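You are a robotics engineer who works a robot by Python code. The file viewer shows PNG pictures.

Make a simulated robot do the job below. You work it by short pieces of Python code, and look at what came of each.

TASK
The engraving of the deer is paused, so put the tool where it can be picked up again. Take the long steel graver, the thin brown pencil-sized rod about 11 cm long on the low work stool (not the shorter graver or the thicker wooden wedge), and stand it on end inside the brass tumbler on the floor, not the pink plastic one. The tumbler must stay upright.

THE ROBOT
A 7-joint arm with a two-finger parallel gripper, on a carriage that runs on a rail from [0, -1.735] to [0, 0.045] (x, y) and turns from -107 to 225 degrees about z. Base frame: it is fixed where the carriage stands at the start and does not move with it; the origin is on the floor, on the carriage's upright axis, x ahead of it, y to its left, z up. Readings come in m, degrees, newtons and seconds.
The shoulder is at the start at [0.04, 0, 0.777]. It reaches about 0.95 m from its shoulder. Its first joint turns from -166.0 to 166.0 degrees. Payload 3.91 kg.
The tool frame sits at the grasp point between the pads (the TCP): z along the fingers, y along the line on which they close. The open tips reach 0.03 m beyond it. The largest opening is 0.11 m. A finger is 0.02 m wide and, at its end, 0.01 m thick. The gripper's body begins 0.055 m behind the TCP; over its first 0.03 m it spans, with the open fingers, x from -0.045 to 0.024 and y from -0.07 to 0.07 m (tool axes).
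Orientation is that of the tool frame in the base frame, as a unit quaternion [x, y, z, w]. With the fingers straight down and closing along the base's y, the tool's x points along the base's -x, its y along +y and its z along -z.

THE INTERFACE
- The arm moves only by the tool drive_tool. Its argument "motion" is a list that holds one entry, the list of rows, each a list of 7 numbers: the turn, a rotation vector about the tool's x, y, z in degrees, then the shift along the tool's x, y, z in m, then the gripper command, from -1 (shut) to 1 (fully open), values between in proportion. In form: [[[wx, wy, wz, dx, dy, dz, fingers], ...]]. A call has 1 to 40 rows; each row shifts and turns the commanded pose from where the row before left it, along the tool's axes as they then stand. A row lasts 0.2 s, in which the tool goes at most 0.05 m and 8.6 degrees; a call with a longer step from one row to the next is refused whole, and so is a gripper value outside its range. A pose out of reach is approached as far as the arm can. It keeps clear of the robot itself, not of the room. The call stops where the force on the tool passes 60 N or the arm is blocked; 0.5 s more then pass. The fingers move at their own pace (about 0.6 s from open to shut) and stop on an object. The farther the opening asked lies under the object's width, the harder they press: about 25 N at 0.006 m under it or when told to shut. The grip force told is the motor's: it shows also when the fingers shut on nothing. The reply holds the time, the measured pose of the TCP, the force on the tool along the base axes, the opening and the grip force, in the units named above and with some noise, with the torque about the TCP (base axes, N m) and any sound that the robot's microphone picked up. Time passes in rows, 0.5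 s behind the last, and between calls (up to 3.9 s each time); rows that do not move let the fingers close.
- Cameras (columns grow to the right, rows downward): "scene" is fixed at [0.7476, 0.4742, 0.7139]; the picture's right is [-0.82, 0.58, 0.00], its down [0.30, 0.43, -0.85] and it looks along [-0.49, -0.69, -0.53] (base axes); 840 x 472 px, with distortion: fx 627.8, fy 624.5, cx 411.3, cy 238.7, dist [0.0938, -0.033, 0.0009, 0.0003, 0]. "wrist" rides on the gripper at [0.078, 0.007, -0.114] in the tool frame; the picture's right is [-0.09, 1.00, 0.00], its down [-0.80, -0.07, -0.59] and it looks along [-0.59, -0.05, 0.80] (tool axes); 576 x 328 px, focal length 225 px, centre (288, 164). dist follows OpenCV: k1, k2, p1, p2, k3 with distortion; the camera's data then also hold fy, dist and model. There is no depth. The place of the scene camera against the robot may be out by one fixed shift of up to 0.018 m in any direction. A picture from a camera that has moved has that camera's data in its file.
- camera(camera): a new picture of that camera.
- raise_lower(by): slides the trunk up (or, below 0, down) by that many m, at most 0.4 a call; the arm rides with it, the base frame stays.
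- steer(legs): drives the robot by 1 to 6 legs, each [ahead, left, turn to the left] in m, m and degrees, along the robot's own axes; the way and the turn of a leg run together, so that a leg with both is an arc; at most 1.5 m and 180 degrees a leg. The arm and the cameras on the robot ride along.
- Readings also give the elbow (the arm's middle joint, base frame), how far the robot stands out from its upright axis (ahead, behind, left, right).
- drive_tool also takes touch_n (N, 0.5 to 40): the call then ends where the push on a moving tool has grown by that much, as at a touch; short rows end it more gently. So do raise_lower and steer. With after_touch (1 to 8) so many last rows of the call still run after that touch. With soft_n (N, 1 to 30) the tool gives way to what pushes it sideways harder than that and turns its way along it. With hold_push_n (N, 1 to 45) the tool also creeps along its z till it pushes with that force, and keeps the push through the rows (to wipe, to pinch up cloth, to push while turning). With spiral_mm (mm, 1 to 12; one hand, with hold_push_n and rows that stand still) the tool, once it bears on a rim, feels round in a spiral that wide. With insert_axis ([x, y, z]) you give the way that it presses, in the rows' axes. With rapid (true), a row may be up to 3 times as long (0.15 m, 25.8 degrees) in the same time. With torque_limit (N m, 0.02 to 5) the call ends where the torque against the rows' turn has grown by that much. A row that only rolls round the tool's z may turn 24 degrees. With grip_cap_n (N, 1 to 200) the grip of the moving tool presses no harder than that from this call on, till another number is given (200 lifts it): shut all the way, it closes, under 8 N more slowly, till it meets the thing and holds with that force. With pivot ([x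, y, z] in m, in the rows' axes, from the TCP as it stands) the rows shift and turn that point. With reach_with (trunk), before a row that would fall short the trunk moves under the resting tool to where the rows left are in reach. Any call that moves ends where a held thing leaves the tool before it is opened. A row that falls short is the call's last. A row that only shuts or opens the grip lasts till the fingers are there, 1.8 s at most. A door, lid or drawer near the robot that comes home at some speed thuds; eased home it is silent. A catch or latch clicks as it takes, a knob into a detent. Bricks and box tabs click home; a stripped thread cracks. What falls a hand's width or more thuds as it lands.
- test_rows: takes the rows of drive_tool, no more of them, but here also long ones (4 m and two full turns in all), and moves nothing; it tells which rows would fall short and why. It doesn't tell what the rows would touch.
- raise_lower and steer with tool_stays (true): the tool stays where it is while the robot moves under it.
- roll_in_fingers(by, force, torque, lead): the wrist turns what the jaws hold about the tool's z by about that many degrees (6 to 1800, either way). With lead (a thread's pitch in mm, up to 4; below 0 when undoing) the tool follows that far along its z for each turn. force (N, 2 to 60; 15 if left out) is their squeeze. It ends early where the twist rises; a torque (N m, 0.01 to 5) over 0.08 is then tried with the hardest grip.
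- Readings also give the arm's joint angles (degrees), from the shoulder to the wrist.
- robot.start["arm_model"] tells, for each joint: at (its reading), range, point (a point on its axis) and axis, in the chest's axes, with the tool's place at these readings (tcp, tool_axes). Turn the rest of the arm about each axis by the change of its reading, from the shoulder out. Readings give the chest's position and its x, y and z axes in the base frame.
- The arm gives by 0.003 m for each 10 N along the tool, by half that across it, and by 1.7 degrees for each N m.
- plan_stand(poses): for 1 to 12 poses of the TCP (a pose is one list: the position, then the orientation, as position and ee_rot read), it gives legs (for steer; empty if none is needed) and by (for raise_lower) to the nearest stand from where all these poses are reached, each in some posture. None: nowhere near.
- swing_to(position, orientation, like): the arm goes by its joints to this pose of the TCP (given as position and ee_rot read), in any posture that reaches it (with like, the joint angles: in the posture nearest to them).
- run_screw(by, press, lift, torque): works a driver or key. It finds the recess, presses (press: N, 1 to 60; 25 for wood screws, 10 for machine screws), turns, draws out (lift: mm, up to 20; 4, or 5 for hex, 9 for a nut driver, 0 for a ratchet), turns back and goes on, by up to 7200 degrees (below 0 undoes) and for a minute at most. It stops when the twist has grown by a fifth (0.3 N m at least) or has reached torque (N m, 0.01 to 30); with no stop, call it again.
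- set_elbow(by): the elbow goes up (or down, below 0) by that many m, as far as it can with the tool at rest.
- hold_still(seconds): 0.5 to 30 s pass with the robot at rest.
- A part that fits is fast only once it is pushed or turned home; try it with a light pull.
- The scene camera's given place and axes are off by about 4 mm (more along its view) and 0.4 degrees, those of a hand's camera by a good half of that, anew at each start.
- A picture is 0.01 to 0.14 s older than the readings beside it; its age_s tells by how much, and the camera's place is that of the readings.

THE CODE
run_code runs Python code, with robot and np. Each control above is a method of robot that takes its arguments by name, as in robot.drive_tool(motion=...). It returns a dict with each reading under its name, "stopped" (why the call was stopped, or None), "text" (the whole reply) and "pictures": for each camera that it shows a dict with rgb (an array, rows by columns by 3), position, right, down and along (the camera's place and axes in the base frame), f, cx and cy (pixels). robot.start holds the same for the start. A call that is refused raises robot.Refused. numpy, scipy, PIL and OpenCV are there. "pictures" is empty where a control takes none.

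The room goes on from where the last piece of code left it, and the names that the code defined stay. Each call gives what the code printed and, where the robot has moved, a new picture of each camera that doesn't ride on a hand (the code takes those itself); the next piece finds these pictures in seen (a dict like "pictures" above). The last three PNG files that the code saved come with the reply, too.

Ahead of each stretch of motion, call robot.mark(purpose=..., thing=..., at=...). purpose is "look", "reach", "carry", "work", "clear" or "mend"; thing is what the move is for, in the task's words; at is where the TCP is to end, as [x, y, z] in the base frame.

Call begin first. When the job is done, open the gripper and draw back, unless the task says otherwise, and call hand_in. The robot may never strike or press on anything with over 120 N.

Request:
begin()

```text
The code runs in /workdir/runs/start0.
time_s: 0.0
position: [0.4186, -0.2181, 0.4375]
ee_rot: [0.0, 1.0, 0.0, 0.001]
contact_force: [-0.5, -0.7, 0.0]
torque: [-0.01, -0.03, 0.0]
gripper_width: 0.1098
gripper_force: 0.0
joint angles: [29.7, 51.0, -0.4, 116.0, 0.9, 12.9, -30.8]
elbow: [0.3183, -0.1582, 0.9861]
trunk travel left (down, up): [-0.222, 0.368]
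robot x, y, heading: [0.0048, -0.0001, -0.1]
stands out: [0.474, 0.209, 0.255, 1.945]
chest position: [-0.0004, -0.0008, 0.7776]
chest axes: [[1.0, 0.0, 0.0], [0.0, 1.0, 0.0], [0.0, 0.0, 1.0]]
at 0 s; pictures: scene
```

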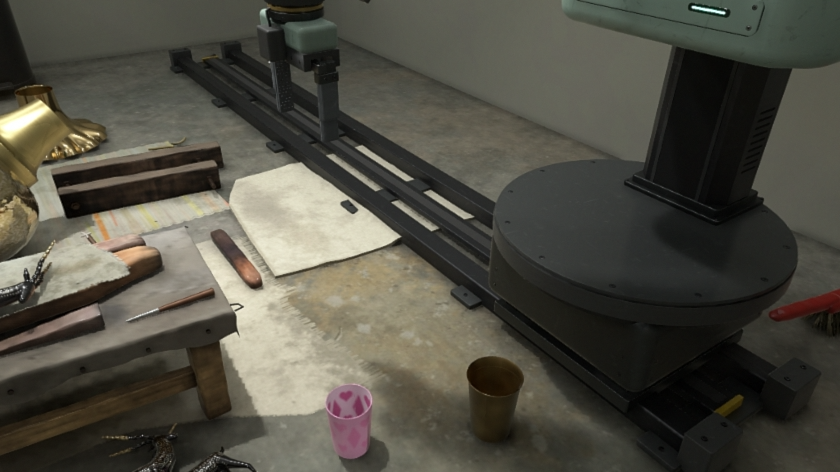

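```python
from PIL import Image
import cv2
print(robot.start.keys())
print(robot.start.get("arm_model"))
s=robot.camera(camera="scene"); w=robot.camera(camera="wrist")
print(s['text']); print(w['text'])
S=s['pictures']['scene']; W=w['pictures']['wrist']
print({k:v for k,v in S.items() if k!='rgb'}); print({k:v for k,v in W.items() if k!='rgb'})
Image.fromarray(S['rgb']).resize((1680,944),Image.LANCZOS).save('s.png')
Image.fromarray(W['rgb']).resize((1728,984),Image.LANCZOS).save('w.png')
Image.fromarray(S['rgb'][200:380,0:280]).resize((1680,1080),Image.LANCZOS).save('c.png')
```

```text
dict_keys(['stopped', 'text', 'time_s', 'position', 'ee_rot', 'contact_force', 'torque', 'gripper_width', 'gripper_force', 'joint angles', 'elbow', 'trunk travel left (down, up)', 'robot x, y, heading', 'stands out', 'chest position', 'chest axes', 'pictures', 'arm_model'])
{'at': [29.72, 51.0, -0.36, 116.04, 0.92, 12.92, -30.84], 'range': [[-164.0, 164.0], [-84.0, 118.0], [-147.0, 147.0], [2.0, 147.0], [-164.0, 164.0], [-115.0, 115.0], [-172.0, 172.0]], 'point': [[0.04, 0.0, -0.16], [0.04, 0.0, 0.0], [0.1169, -0.0439, 0.0717], [0.317, -0.1584, 0.2098], [0.371, -0.1901, 0.106], [0.418, -0.2185, -0.1326], [0.418, -0.2186, -0.2026]], 'axis': [[0.0, 0.0, -1.0], [0.4958, 0.8685, 0.0], [0.6749, -0.3853, 0.6294], [0.4992, 0.8665, -0.0049], [0.1919, -0.1161, -0.9745], [0.5127, 0.8585, -0.0013], [0.0, -0.0015, -1.0]], 'slides': [False, False, False, False, False, False, False], 'tcp': [0.418, -0.2188, -0.3376], 'tool_axes': [[-1.0, 0.0001, 0.0], [0.0001, 1.0, -0.0015], [0.0, -0.0015, -1.0]]}
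taken
taken
{'position': array([0.7476, 0.4742, 0.7139]), 'right': array([-0.8179,  0.5753,  0.    ]), 'down': array([ 0.3042,  0.4326, -0.8487]), 'along': array([-0.4883, -0.6942, -0.5288]), 'f': 627.8, 'cx': 411.3, 'cy': 238.7, 'fy': 624.5, 'dist': array([ 0.0938, -0.033 ,  0.0009,  0.0003,  0.    ]), 'model': 'radial', 'age_s': 0.099}
{'position': array([ 0.3401, -0.2128,  0.5538]), 'right': array([ 0.0892,  0.996 , -0.0021]), 'down': array([ 0.8016, -0.0704,  0.5938]), 'along': array([ 0.5913, -0.0546, -0.8046]), 'f': 225.3, 'cx': 288.0, 'cy': 164.0, 'age_s': 0.118}
at 0 s; pictures: s.png, w.png, c.png
```

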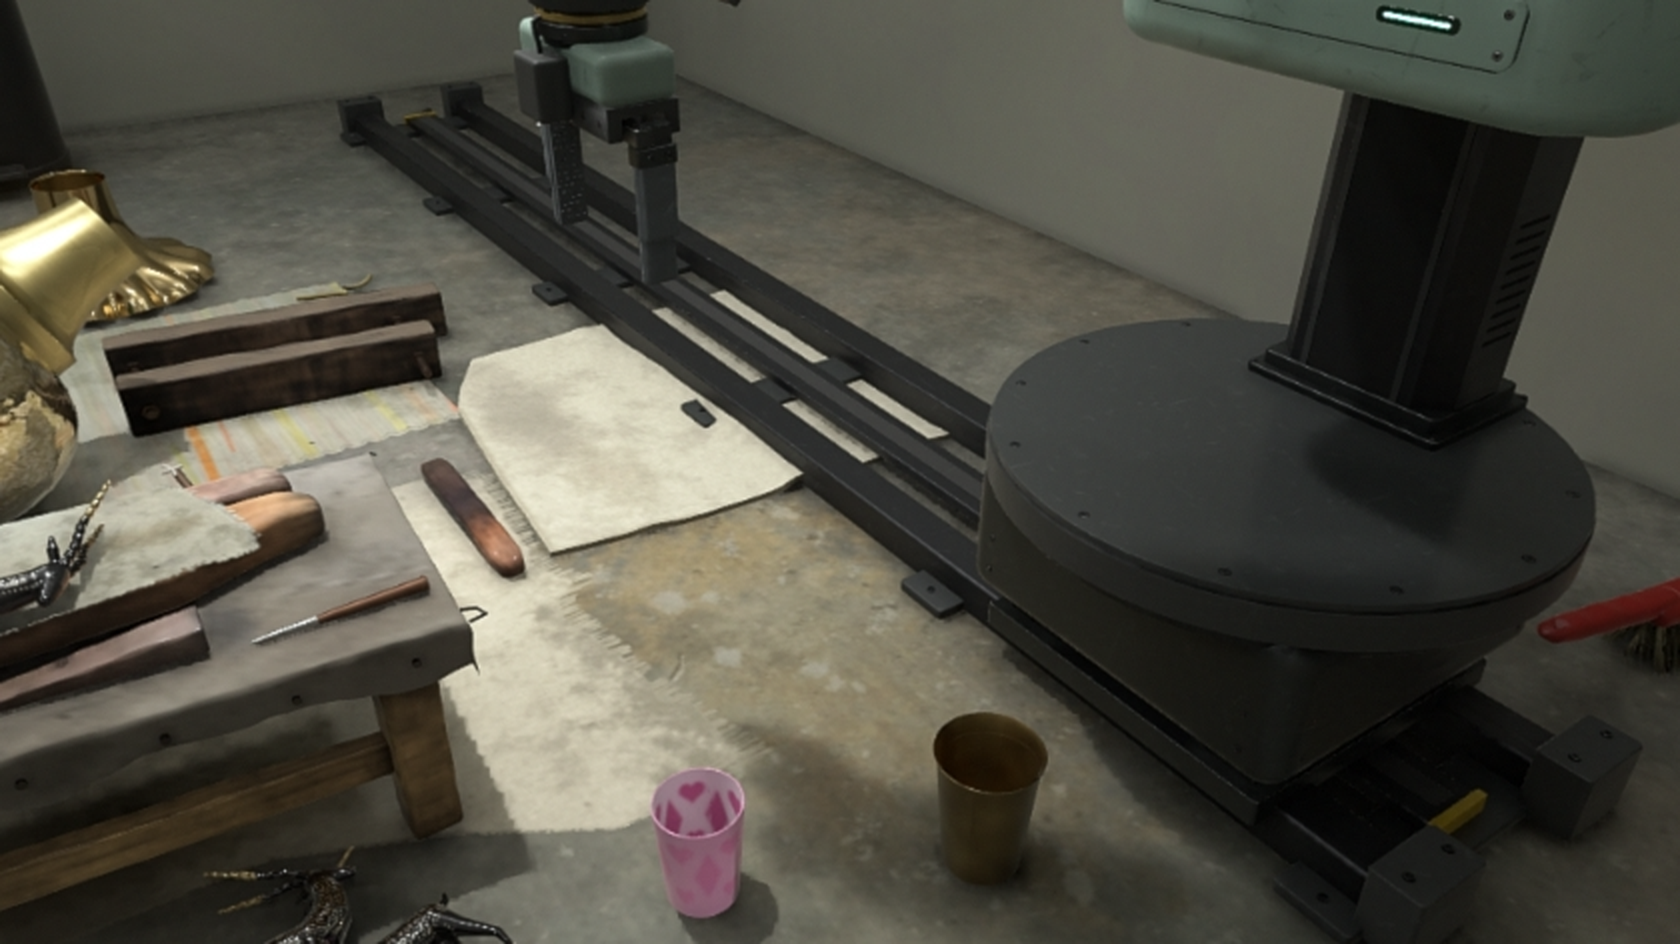

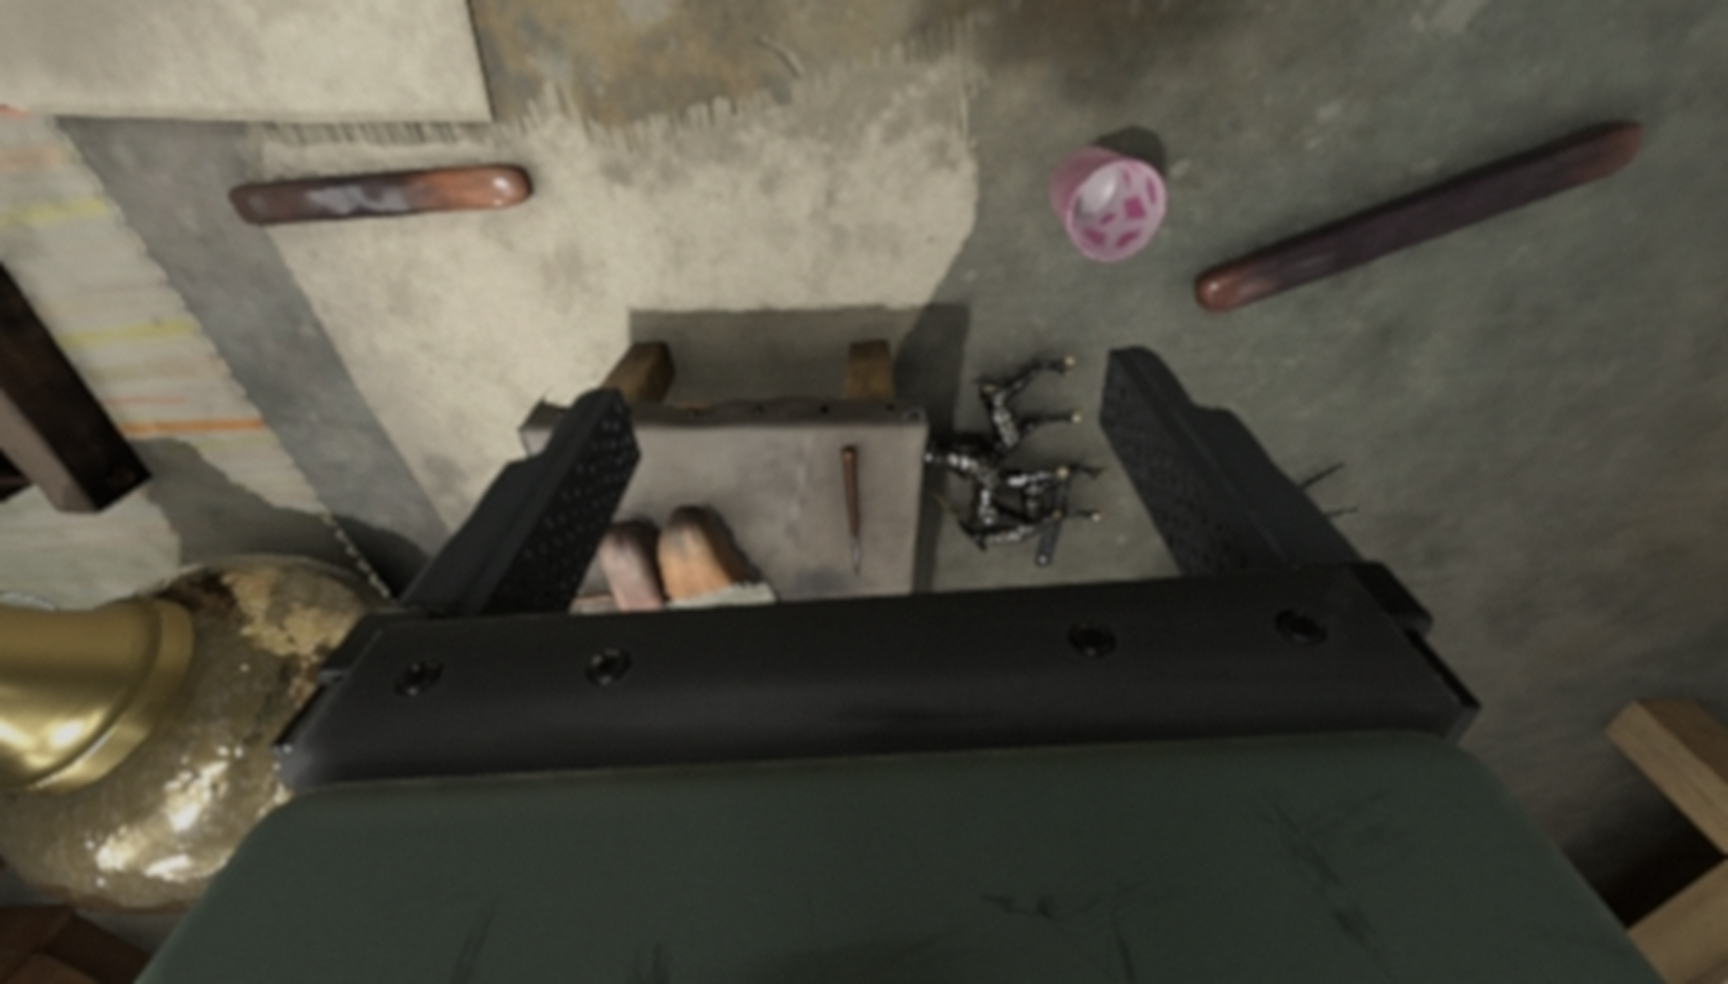

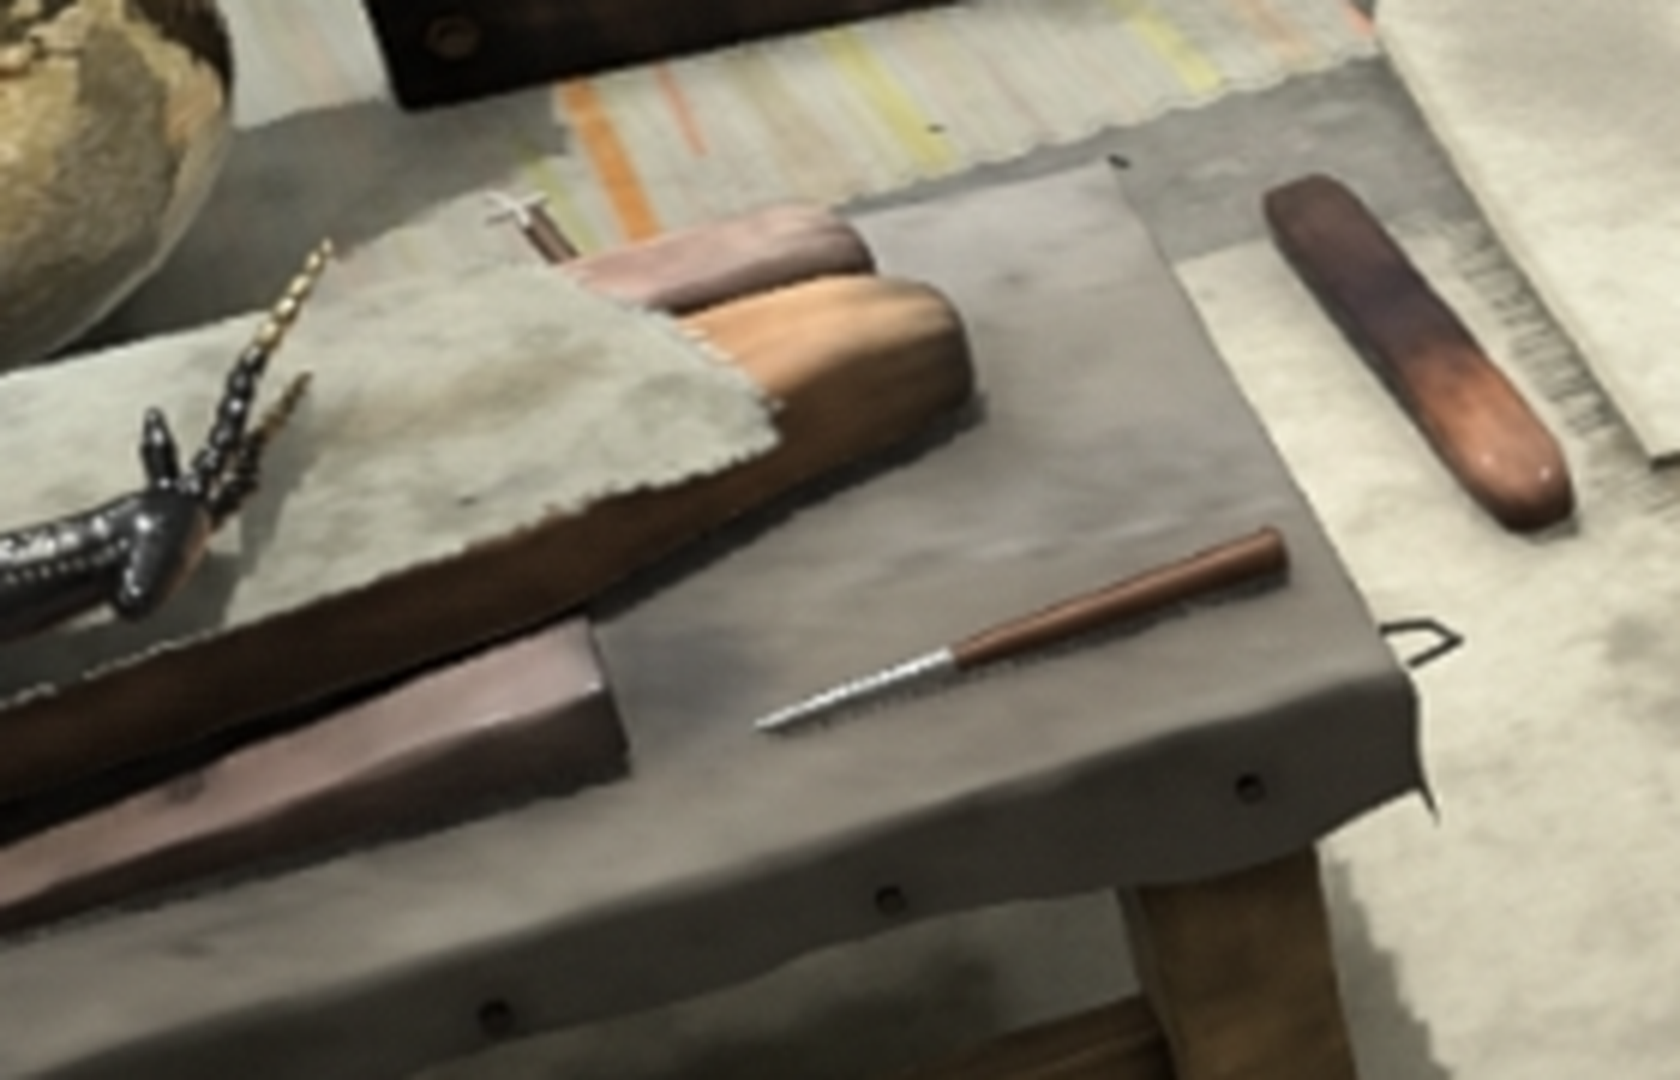

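```python
from scipy.spatial.transform import Rotation as R
np.set_printoptions(precision=4,suppress=True)
def ray(C,u,v):
    K=np.array([[C['f'],0,C['cx']],[0,C.get('fy',C['f']),C['cy']],[0,0,1]])
    d=np.array(C.get('dist',np.zeros(5)),float)
    x,y=cv2.undistortPoints(np.array([[[u,v]]],float),K,d)[0,0]
    r=x*np.array(C['right'])+y*np.array(C['down'])+np.array(C['along'])
    return np.array(C['position']),r/np.linalg.norm(r)
def onz(C,u,v,z):
    p,r=ray(C,u,v); return p+r*(z-p[2])/r[2]
def proj(C,P):
    P=np.atleast_2d(P)-np.array(C['position'])
    Q=np.stack([P@C['right'],P@C['down'],P@C['along']],1)
    K=np.array([[C['f'],0,C['cx']],[0,C.get('fy',C['f']),C['cy']],[0,0,1]])
    d=np.array(C.get('dist',np.zeros(5)),float)
    return cv2.projectPoints(Q,np.zeros(3),np.zeros(3),K,d)[0][:,0]
def tri(*rs):
    A=np.zeros((3,3));b=np.zeros(3)
    for p,r in rs:
        M=np.eye(3)-np.outer(r,r);A+=M;b+=M@p
    X=np.linalg.solve(A,b)
    return X,[float(np.linalg.norm(np.cross(X-p,r))) for p,r in rs]
S0,W0=S,W
a=tri(ray(S,213,291.5),ray(W,283,149)); b=tri(ray(S,126,321),ray(W,285.5,191))
print(a,b,np.linalg.norm(a[0]-b[0]))
print('pink rim',tri(ray(S,349,401),ray(W,1117/3,209/3)))
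print('paper corner',tri(ray(S,551/2,553/2),ray(W,492/3,121/3)))
print('stool corner',tri(ray(S,1405/6,200+668/6),ray(W,925/3,420/3)))
print('stick end',tri(ray(S,1545/6,200+515/6),ray(W,530/3,185/3)))
Image.fromarray(S['rgb'][340:470,300:550]).resize((1750,910),Image.LANCZOS).save('c.png')
Image.fromarray(W['rgb'][120:210,170:330]).resize((1600,900),Image.LANCZOS).save('w.png')
```

```text
(array([ 0.5684, -0.2444,  0.1977]), [0.0021717973926042074, 0.002171797392604111]) (array([ 0.6782, -0.2502,  0.1952]), [0.0020699523455903193, 0.0020699523455901957]) 0.1099883704233929
pink rim (array([ 0.4699, -0.0601,  0.0875]), [0.0022390037084033467, 0.0022390037084032335])
paper corner (array([ 0.3904, -0.4851,  0.0105]), [0.0013561667690773016, 0.001356166769077396])
stool corner (array([ 0.5583, -0.1963,  0.1899]), [0.002797162819586411, 0.002797162819586273])
stick end (array([ 0.4327, -0.4721,  0.0143]), [0.0006841656920186309, 0.0006841656920187253])
at 0 s; pictures: c.png, w.png
```

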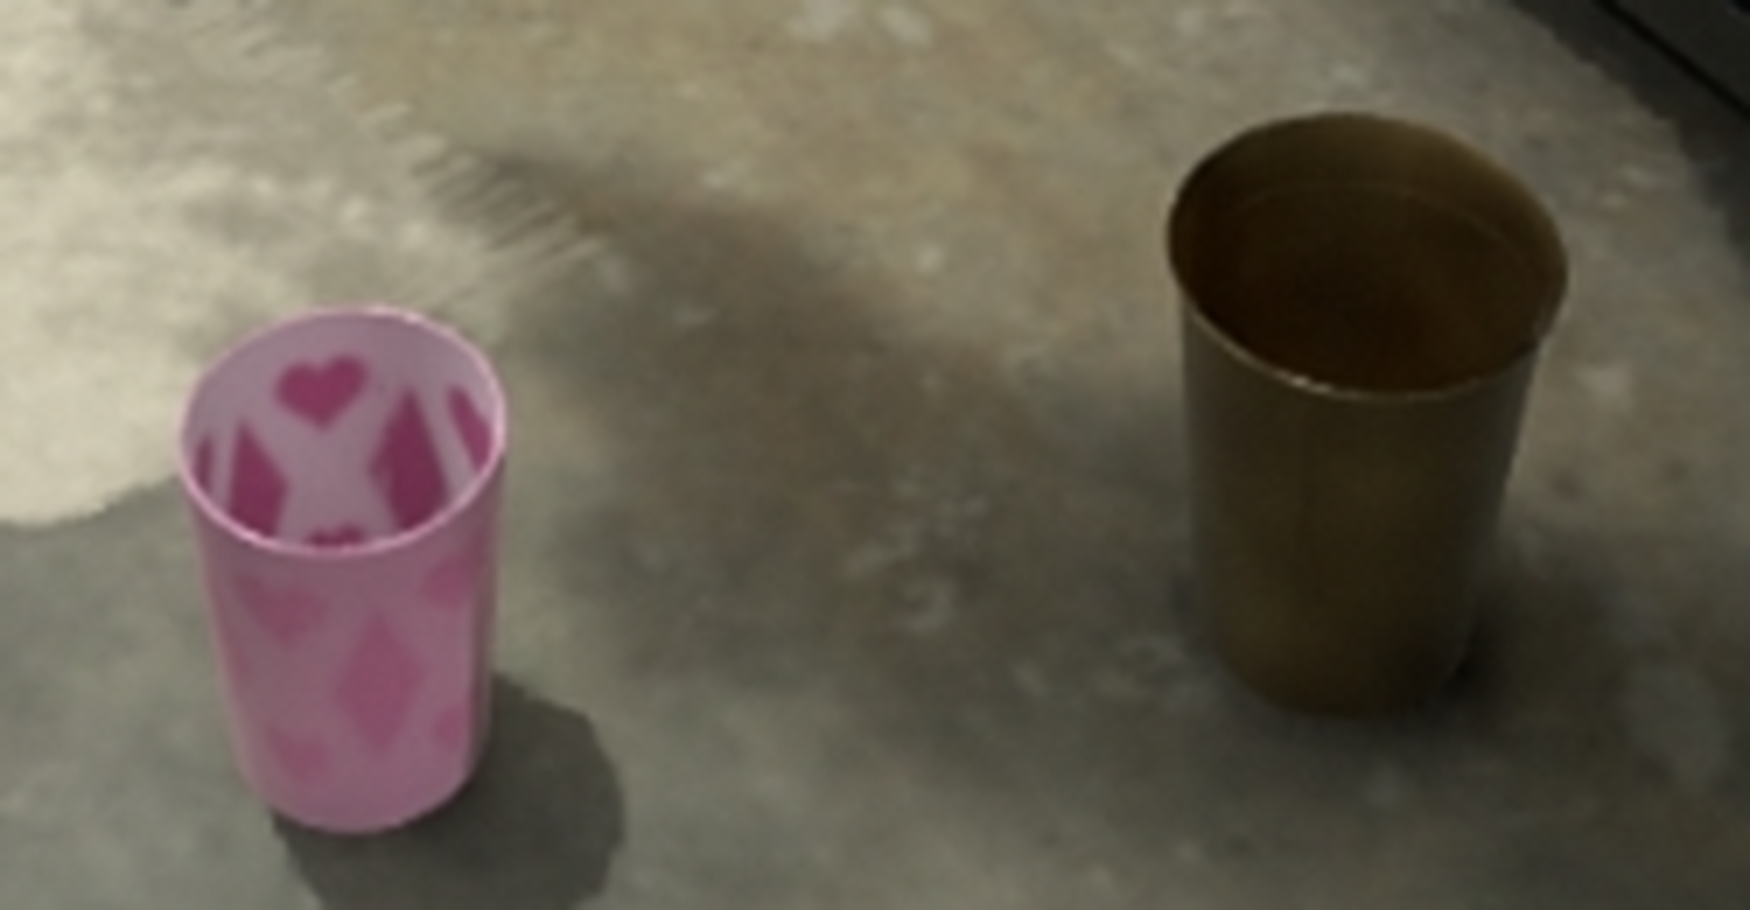

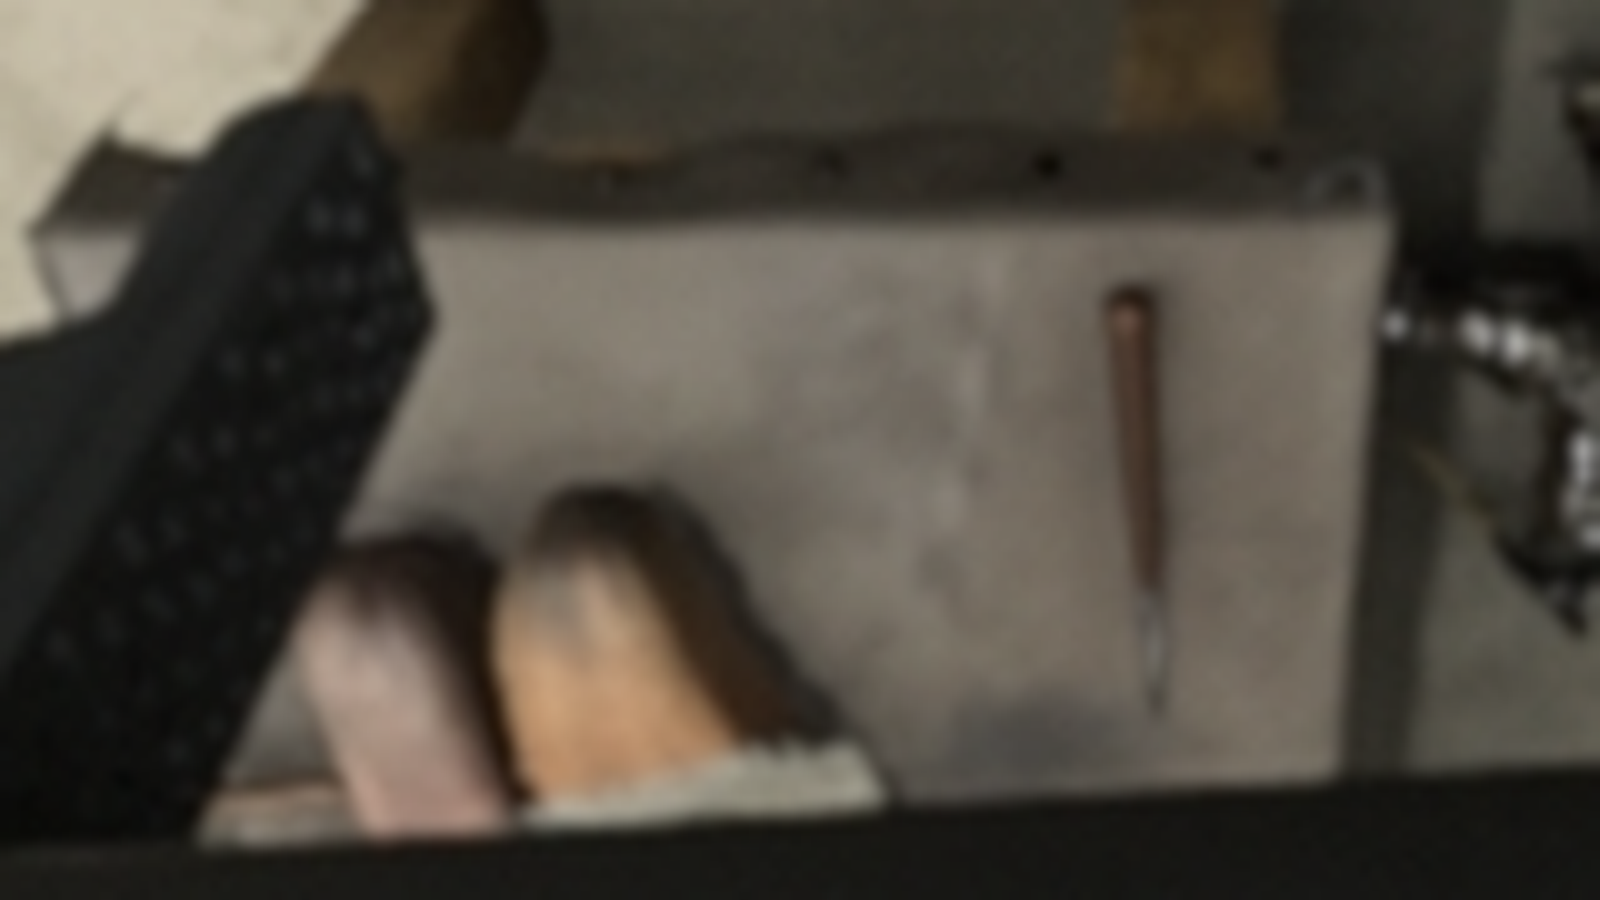

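```python
from scipy.optimize import least_squares
from PIL import ImageDraw
# average a few scene pictures
def avg(cam,n=6):
    ps=[robot.camera(camera=cam)['pictures'][cam] for _ in range(n)]
    C=dict(ps[-1]); C['rgb']=np.mean([p['rgb'].astype(float) for p in ps],0).round().astype(np.uint8)
    for k in ('position','right','down','along'): C[k]=np.mean([p[k] for p in ps],0)
    return C
S0=avg('scene');W0=avg('wrist')
def crop(C,x0,y0,x1,y1,k,name,pts=None,gam=1.0):
    im=(255*(C['rgb'][y0:y1,x0:x1]/255.)**gam).astype(np.uint8)
    I=Image.fromarray(im).resize(((x1-x0)*k,(y1-y0)*k),Image.BICUBIC)
    d=ImageDraw.Draw(I)
    if pts is not None:
        for u,v in proj(C,pts):
            X=(u-x0+.5)*k;Y=(v-y0+.5)*k
            d.ellipse([X-2,Y-2,X+2,Y+2],fill=(0,255,0))
    I.save(name)
f=lambda X,Y:(300+X/7-.5,340+Y/7-.5)
rim=[f(*p) for p in [(1167,235),(1215,152),(1340,112),(1470,150),(1567,270),(1520,355),(1390,400),(1300,383),(1215,330)]]
bot=[f(*p) for p in [(1215,660),(1270,703),(1340,718),(1410,705),(1460,660)]]
def circ(pp,z):
    P=np.array([onz(S0,u,v,z) for u,v in pp])[:,:2]
    r=least_squares(lambda x:np.linalg.norm(P-x[:2],axis=1)-x[2],[*P.mean(0),.03]); return r.x,np.abs(r.fun).max()
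print(circ(bot,0))
for z in (.08,.09,.1,.11,.12): print(z,circ(rim,z))
p=np.array(robot.start['position']);Rm=R.from_quat(robot.start['ee_rot'])
tips=[p+Rm.apply([x,y,.03]) for x in(-.01,.01) for y in(-.065,-.055,.055,.065)]
crop(S0,240,0,380,150,7,'c.png',np.array(tips),.6)
crop(W0,150,90,430,230,6,'w.png',np.array(tips),.6)
crop(S0,450,345,540,455,9,'s.png',None,.5)
```

```text
(array([0.2918, 0.0218, 0.0284]), np.float64(0.0002278576410623713))
0.08 (array([0.2767, 0.008 , 0.0395]), np.float64(0.00103100018706484))
0.09 (array([0.2841, 0.0154, 0.0389]), np.float64(0.0010147357894039824))
0.1 (array([0.2915, 0.0227, 0.0383]), np.float64(0.0009984713921354083))
0.11 (array([0.299 , 0.0301, 0.0376]), np.float64(0.000982206994332692))
0.12 (array([0.3064, 0.0374, 0.037 ]), np.float64(0.0009659425970962032))
at 0 s; pictures: c.png, w.png, s.png
```

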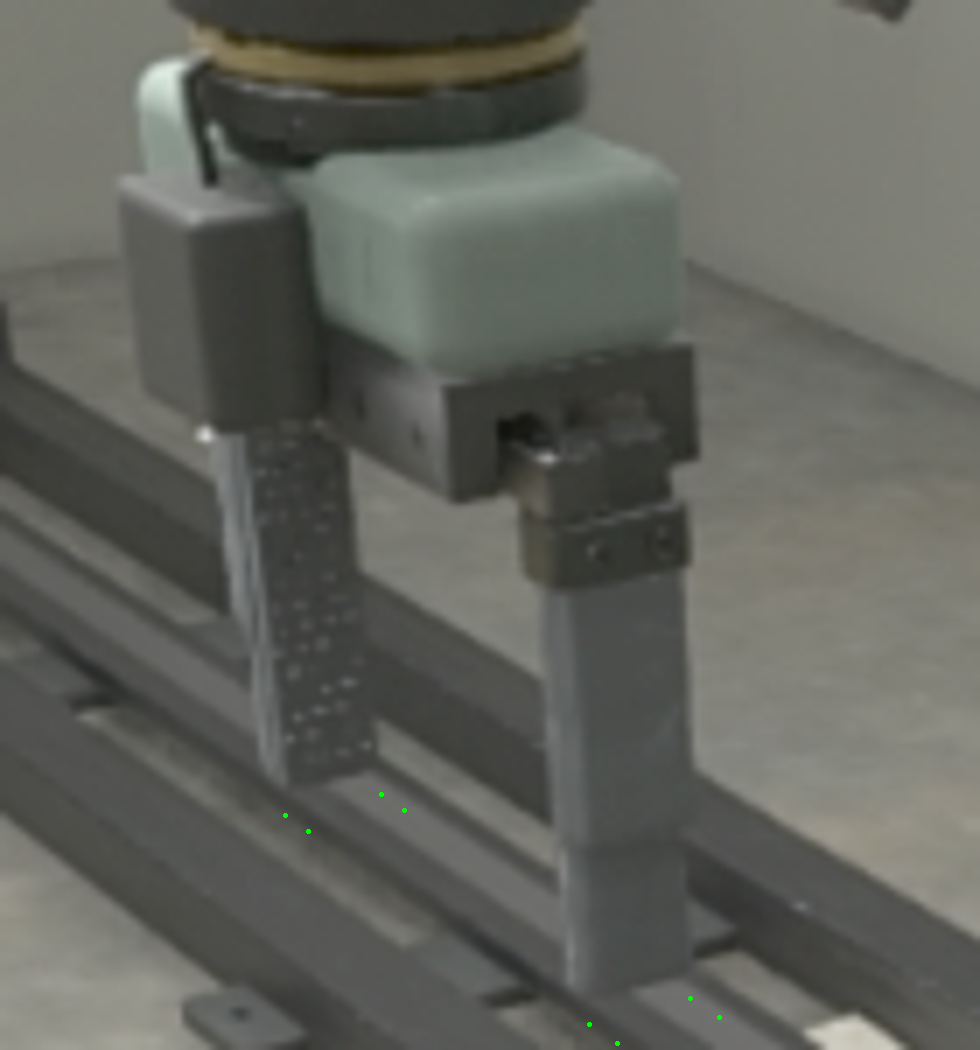

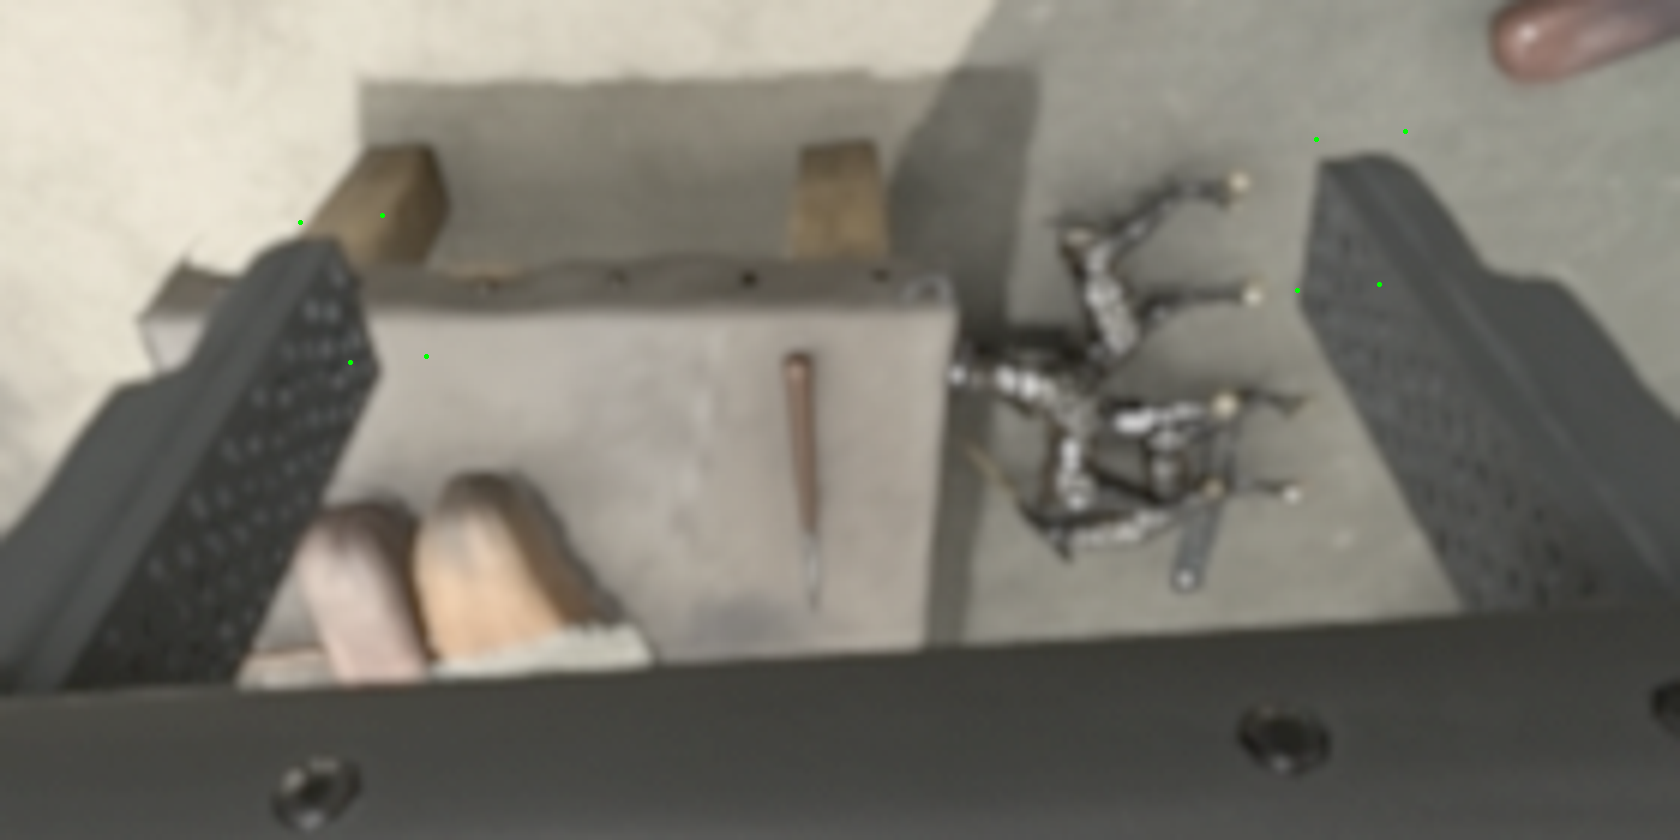

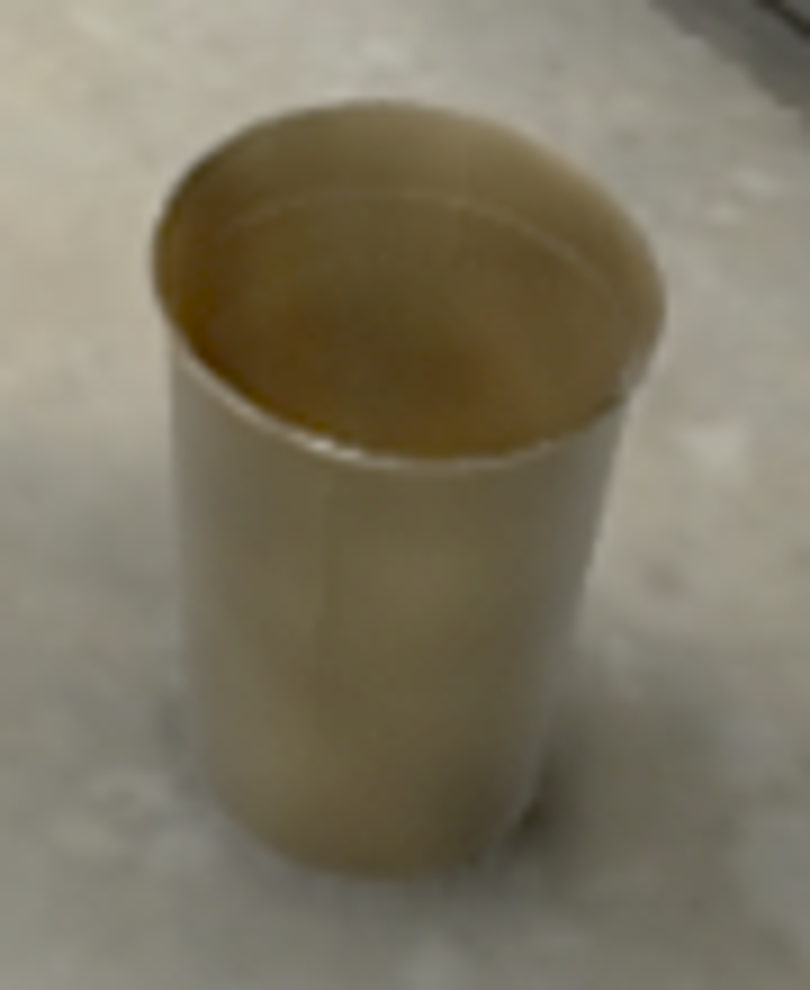

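```python
g=lambda X,Y:(150+X/6-.5,90+Y/6-.5)
for (X,Y),yy in [((335,238),-.055),((381,370),-.055),((1320,160),.055),((1301,305),.055)]:
    o,r=ray(W0,*g(X,Y)); o=Rm.inv().apply(o-p); r=Rm.inv().apply(r)
    print(o+r*(yy-o[1])/r[1])
print(o)
def ori(th,yaw):
    # th: tool z tilted toward +x; yaw about base z
    return R.from_euler('z',yaw,degrees=True)*R.from_euler('y',-th,degrees=True)*R.from_quat([0,1,0,0])
def rows_from(poses,p0,R0):
    rows=[]
    for P,Q,gr in poses:
        rows.append([*(R0.inv()*Q).as_rotvec(degrees=True),*R0.inv().apply(P-p0),gr]); p0,R0=P,Q
    return [[float(x) for x in r] for r in rows]
def gcmd(w): return float(np.clip(w/.055-1,-1,1))
def ease(t): return t*t*(3-2*t)
def seg(p0,R0,g0,p1,R1,g1,n,via=None):
    out=[];rv=(R0.inv()*R1).as_rotvec()
    for i in range(1,n+1):
        t=ease(i/n)
        P=p0+(p1-p0)*t if via is None else (1-t)**2*p0+2*t*(1-t)*np.array(via)+t*t*p1
        out.append((P,R0*R.from_rotvec(rv*t),g0+(g1-g0)*t))
    return out
Rg=ori(45,-3)
corner=np.array([.01,0,.028])
pg=np.array([.583,-.245,.197])-Rg.apply(corner)
ppre=pg+np.array([-.015,0,.055])
print(pg,ppre)
A=seg(p,Rm,1,ppre,Rg,gcmd(.04),11)
Rp=ori(-33,0); pp=np.array([.275,.022,.10])-Rp.apply(corner)
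B=[(pg,Rg,0),(pg+[0,0,.1],Rg,-1),(pp+[0,0,.15],Rp,-1),(pp,Rp,-1)]
print(robot.test_rows(motion=[rows_from(A+B,p,Rm)])['text'])
print(np.array(rows_from(A,p,Rm)))
```

```text
[ 0.0145 -0.055   0.0157]
[-0.0029 -0.055   0.0159]
[0.0083 0.055  0.0281]
[-0.0109  0.055   0.0279]
[ 0.0783  0.0053 -0.1165]
[ 0.5703 -0.2443  0.2239] [ 0.5553 -0.2443  0.2789]
every row is in reach
[[ 0.0275 -1.0452  0.0662 -0.0032 -0.0006  0.0037  0.9704]
 [ 0.0754 -2.8658  0.1815 -0.0085 -0.0017  0.0103  0.8891]
 [ 0.1127 -4.2818  0.2712 -0.012  -0.0024  0.016   0.7676]
 [ 0.1393 -5.2933  0.3353 -0.0133 -0.0029  0.0209  0.6175]
 [ 0.1552 -5.9002  0.3737 -0.0126 -0.0031  0.0245  0.4502]
 [ 0.1606 -6.1025  0.3866 -0.0104 -0.003   0.0266  0.2771]
 [ 0.1552 -5.9002  0.3737 -0.0073 -0.0028  0.0266  0.1098]
 [ 0.1393 -5.2933  0.3353 -0.004  -0.0024  0.0244 -0.0404]
 [ 0.1127 -4.2818  0.2712 -0.0014 -0.0019  0.02   -0.1618]
 [ 0.0754 -2.8658  0.1815  0.     -0.0012  0.0134 -0.2431]
 [ 0.0275 -1.0452  0.0662  0.0003 -0.0004  0.0049 -0.2727]]
at 0 s; pictures: scene
```

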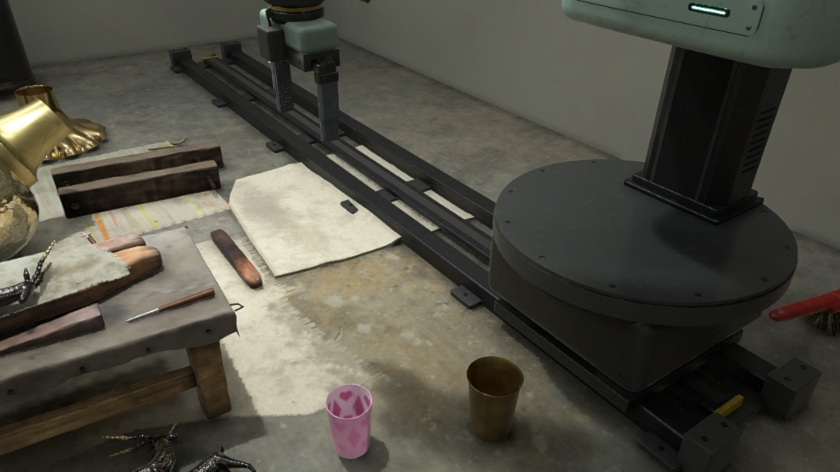

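```python
ppre=np.array([.560,-.2443,.268])
A=seg(p,Rm,1,ppre,Rg,gcmd(.036),11)
robot.mark(purpose="reach",thing="long steel graver",at=[float(x) for x in pg])
r=robot.drive_tool(motion=[rows_from(A,p,Rm)])
print(r['text'])
S1=avg('scene');W1=avg('wrist');r1=r
p1=np.array(r['position']);R1=R.from_quat(r['ee_rot']);h=r['gripper_width']/2
tips=[p1+R1.apply([x,y,.025]) for x in(-.01,.01) for y in(-h,h)]
crop(S1,100,200,300,340,8,'s.png',np.array(tips+[a[0],b[0]]),.7)
crop(W1,0,0,576,328,3,'w.png',np.array(tips+[a[0],b[0]]),.7)
```

```text
time_s: 2.9
position: [0.5584, -0.2447, 0.2697]
ee_rot: [0.025, 0.924, -0.012, 0.383]
contact_force: [-0.4, -0.9, 0.2]
torque: [0.0, 0.01, 0.01]
gripper_width: 0.0352
gripper_force: 0.2
joint angles: [55.2, 90.3, 25.6, 91.2, -23.3, -29.9, -35.5]
elbow: [0.2705, -0.3048, 0.7438]
joints allow a turn about the tool's z of: [300.0, -250.0]
trunk travel left (down, up): [-0.222, 0.368]
robot x, y, heading: [0.0047, -0.0001, -0.1]
stands out: [0.588, 0.209, 0.255, 1.945]
chest position: [-0.0004, -0.0008, 0.7776]
chest axes: [[1.0, 0.0, 0.0], [0.0, 1.0, 0.0], [0.0, 0.0, 1.0]]
at 3 s; pictures: scene, s.png, w.png
```

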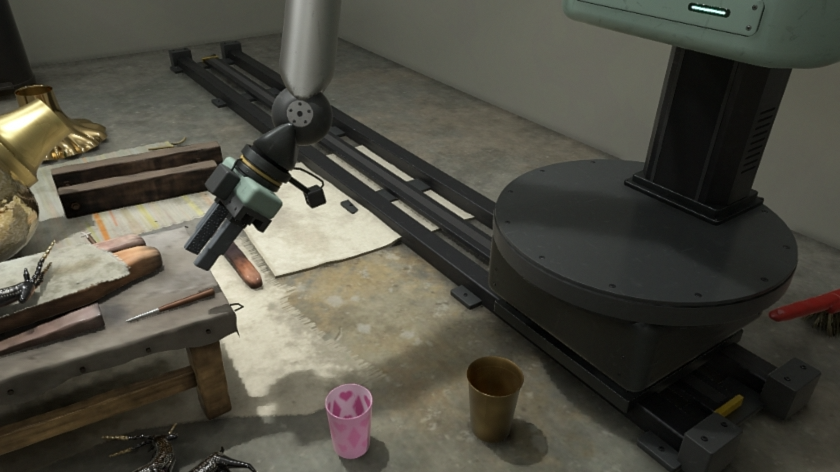

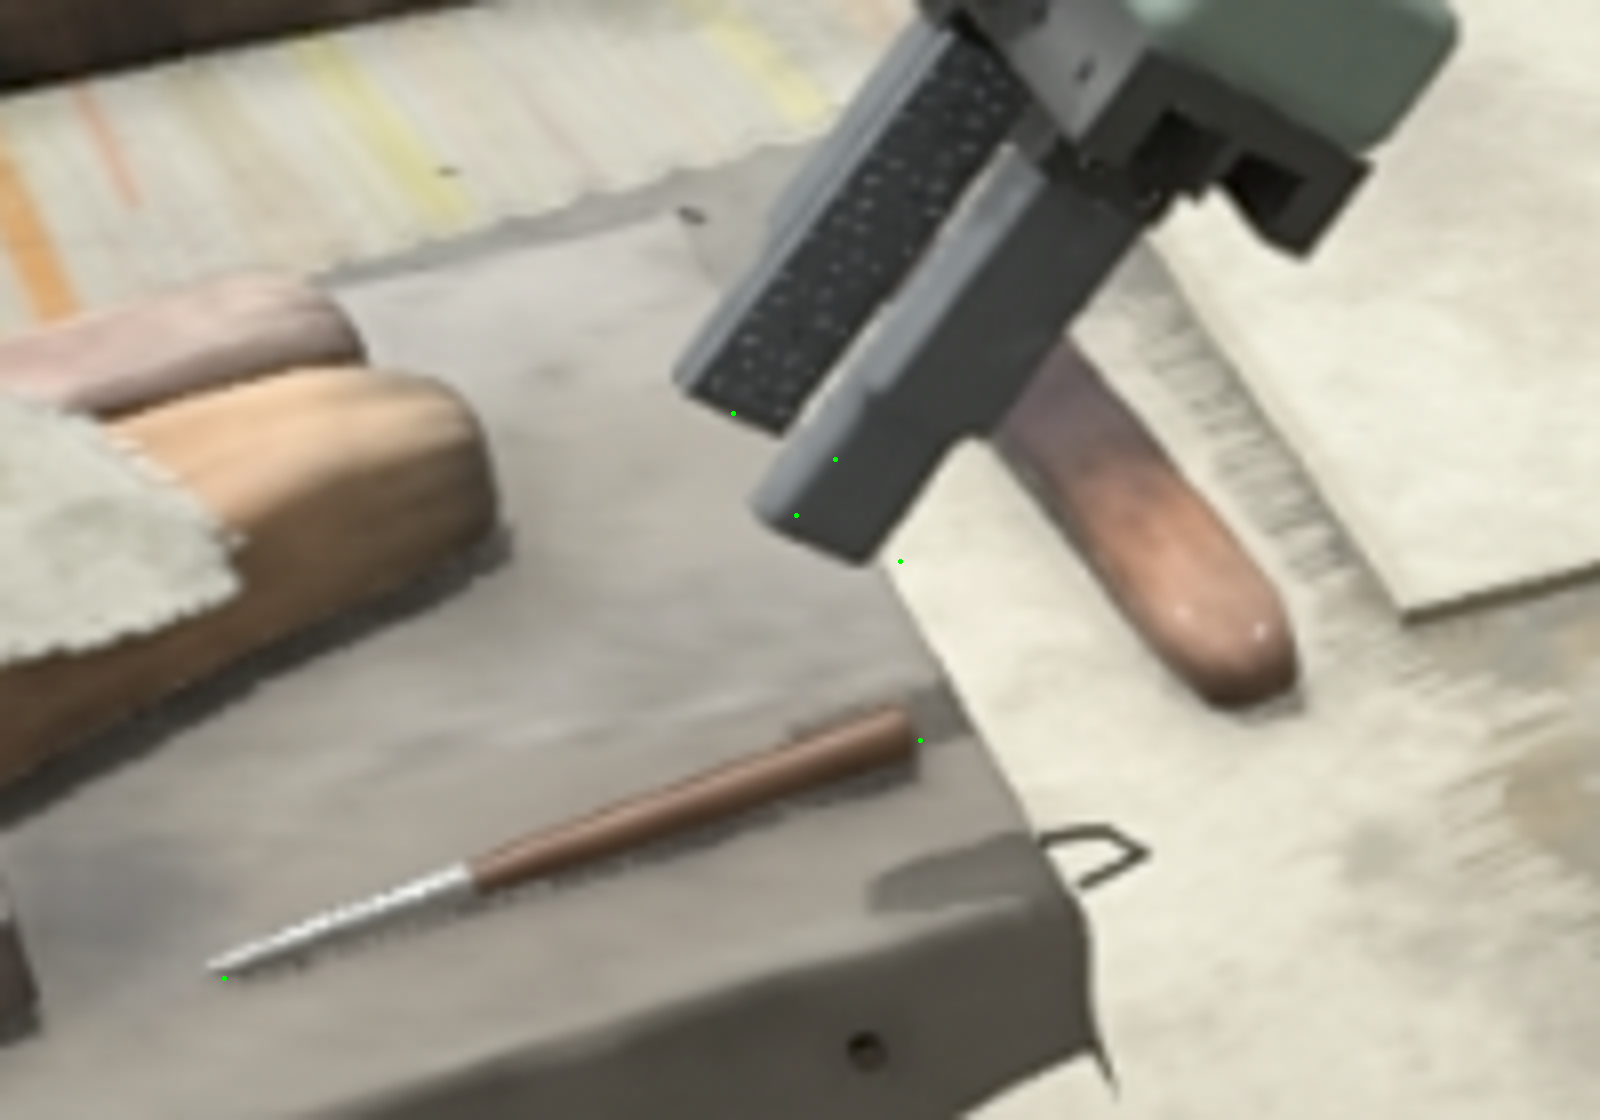

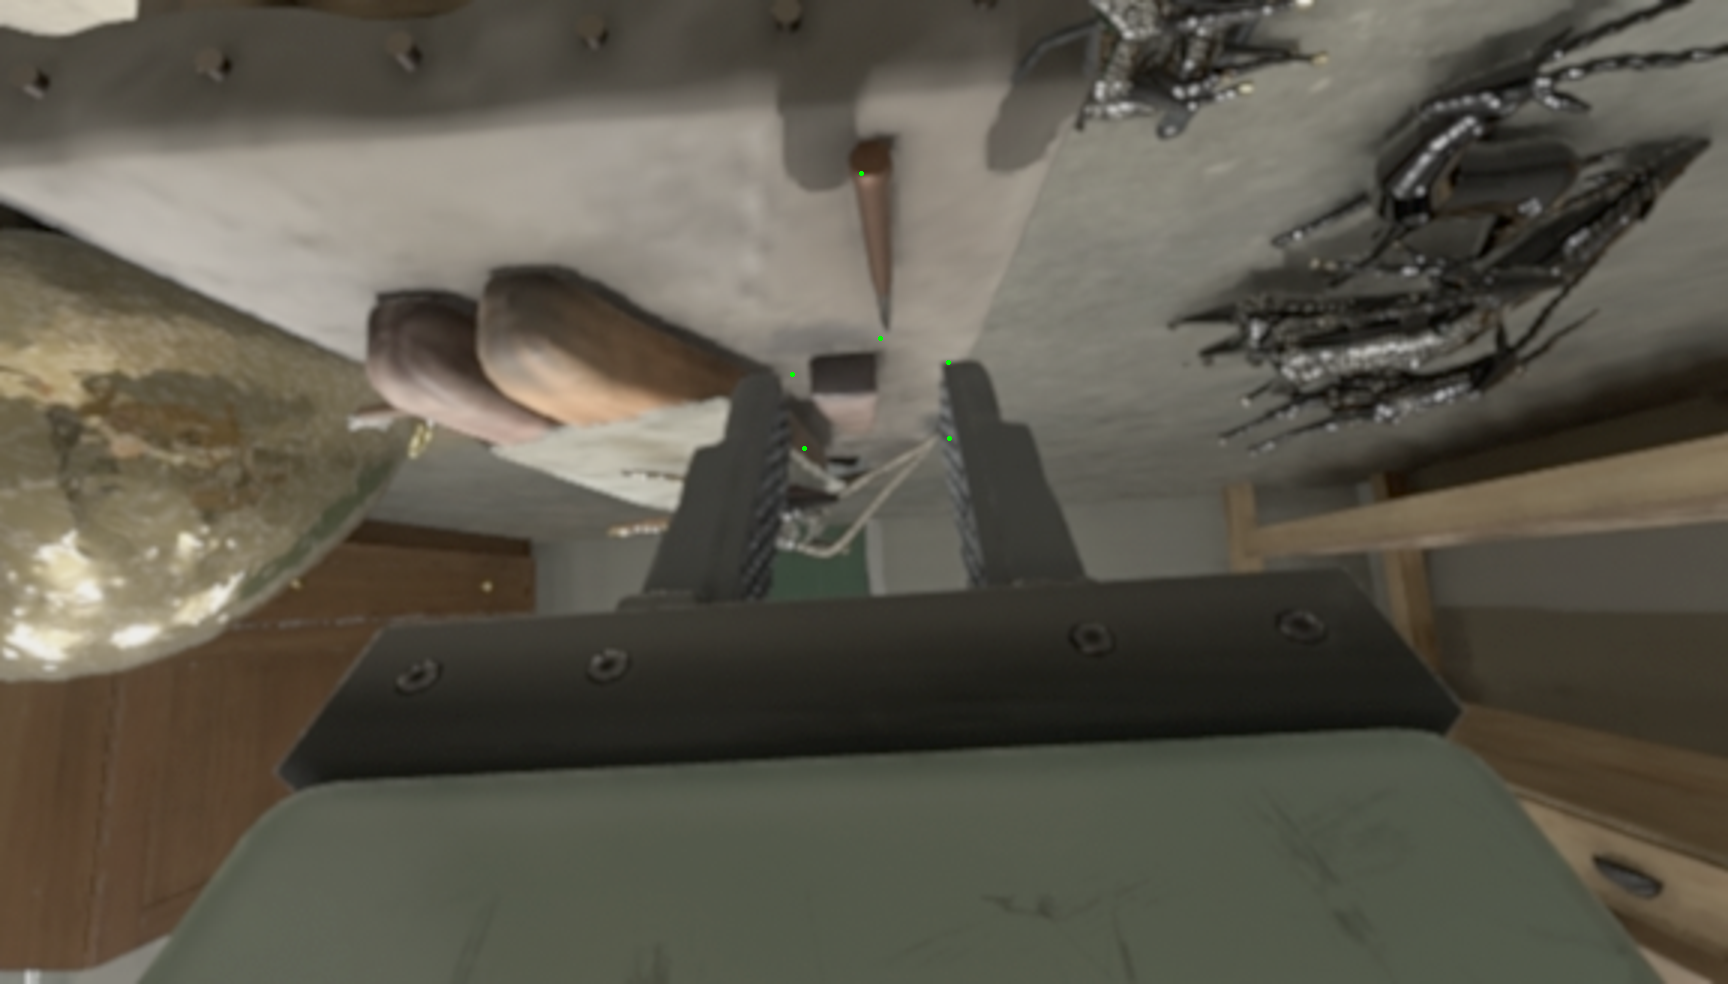

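```python
d=np.abs(S1['rgb'].astype(int)-S0['rgb'].astype(int)).max(2)
Image.fromarray(np.clip(d*8,0,255).astype(np.uint8)).resize((1680,944)).save('d.png')
g0=cv2.cvtColor(S0['rgb'],cv2.COLOR_RGB2GRAY);g1=cv2.cvtColor(S1['rgb'],cv2.COLOR_RGB2GRAY)
pts=np.array([[510,191],[542,257],[612,286],[697,294],[764,279],[787,247],[709,10],[748,27],[716,220],[626,182],[465,294],[730,405],[495,380],[208,331],[634,390]],np.float32)
q,st,_=cv2.calcOpticalFlowPyrLK(g0,g1,pts[:,None],None,winSize=(21,21),maxLevel=1)
print(np.c_[pts,q[:,0]-pts])
crop(W1,220,20,360,160,8,'w.png',None,.7)
crop(W0,250,130,320,200,16,'c.png',None,.7)
```

```text
[[510.     191.      -0.662    0.1653]
 [542.     257.       6.7924   3.841 ]
 [612.     286.       3.5355   9.9165]
 [697.     294.       0.4465   0.8227]
 [764.     279.      -0.0151  -0.0282]
 [787.     247.      -0.1186  -0.0334]
 [709.      10.       0.2234   0.0416]
 [748.      27.       0.1227   0.0449]
 [716.     220.      -0.0026  -0.0031]
 [626.     182.      -0.1287  -0.0768]
 [465.     294.      -0.0497  -0.0107]
 [730.     405.      -0.0037   0.0096]
 [495.     380.      -0.8792   0.6192]
 [208.     331.       0.0246   0.0904]
 [634.     390.       0.0426   0.1577]]
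at 3 s; pictures: d.png, w.png, c.png
```

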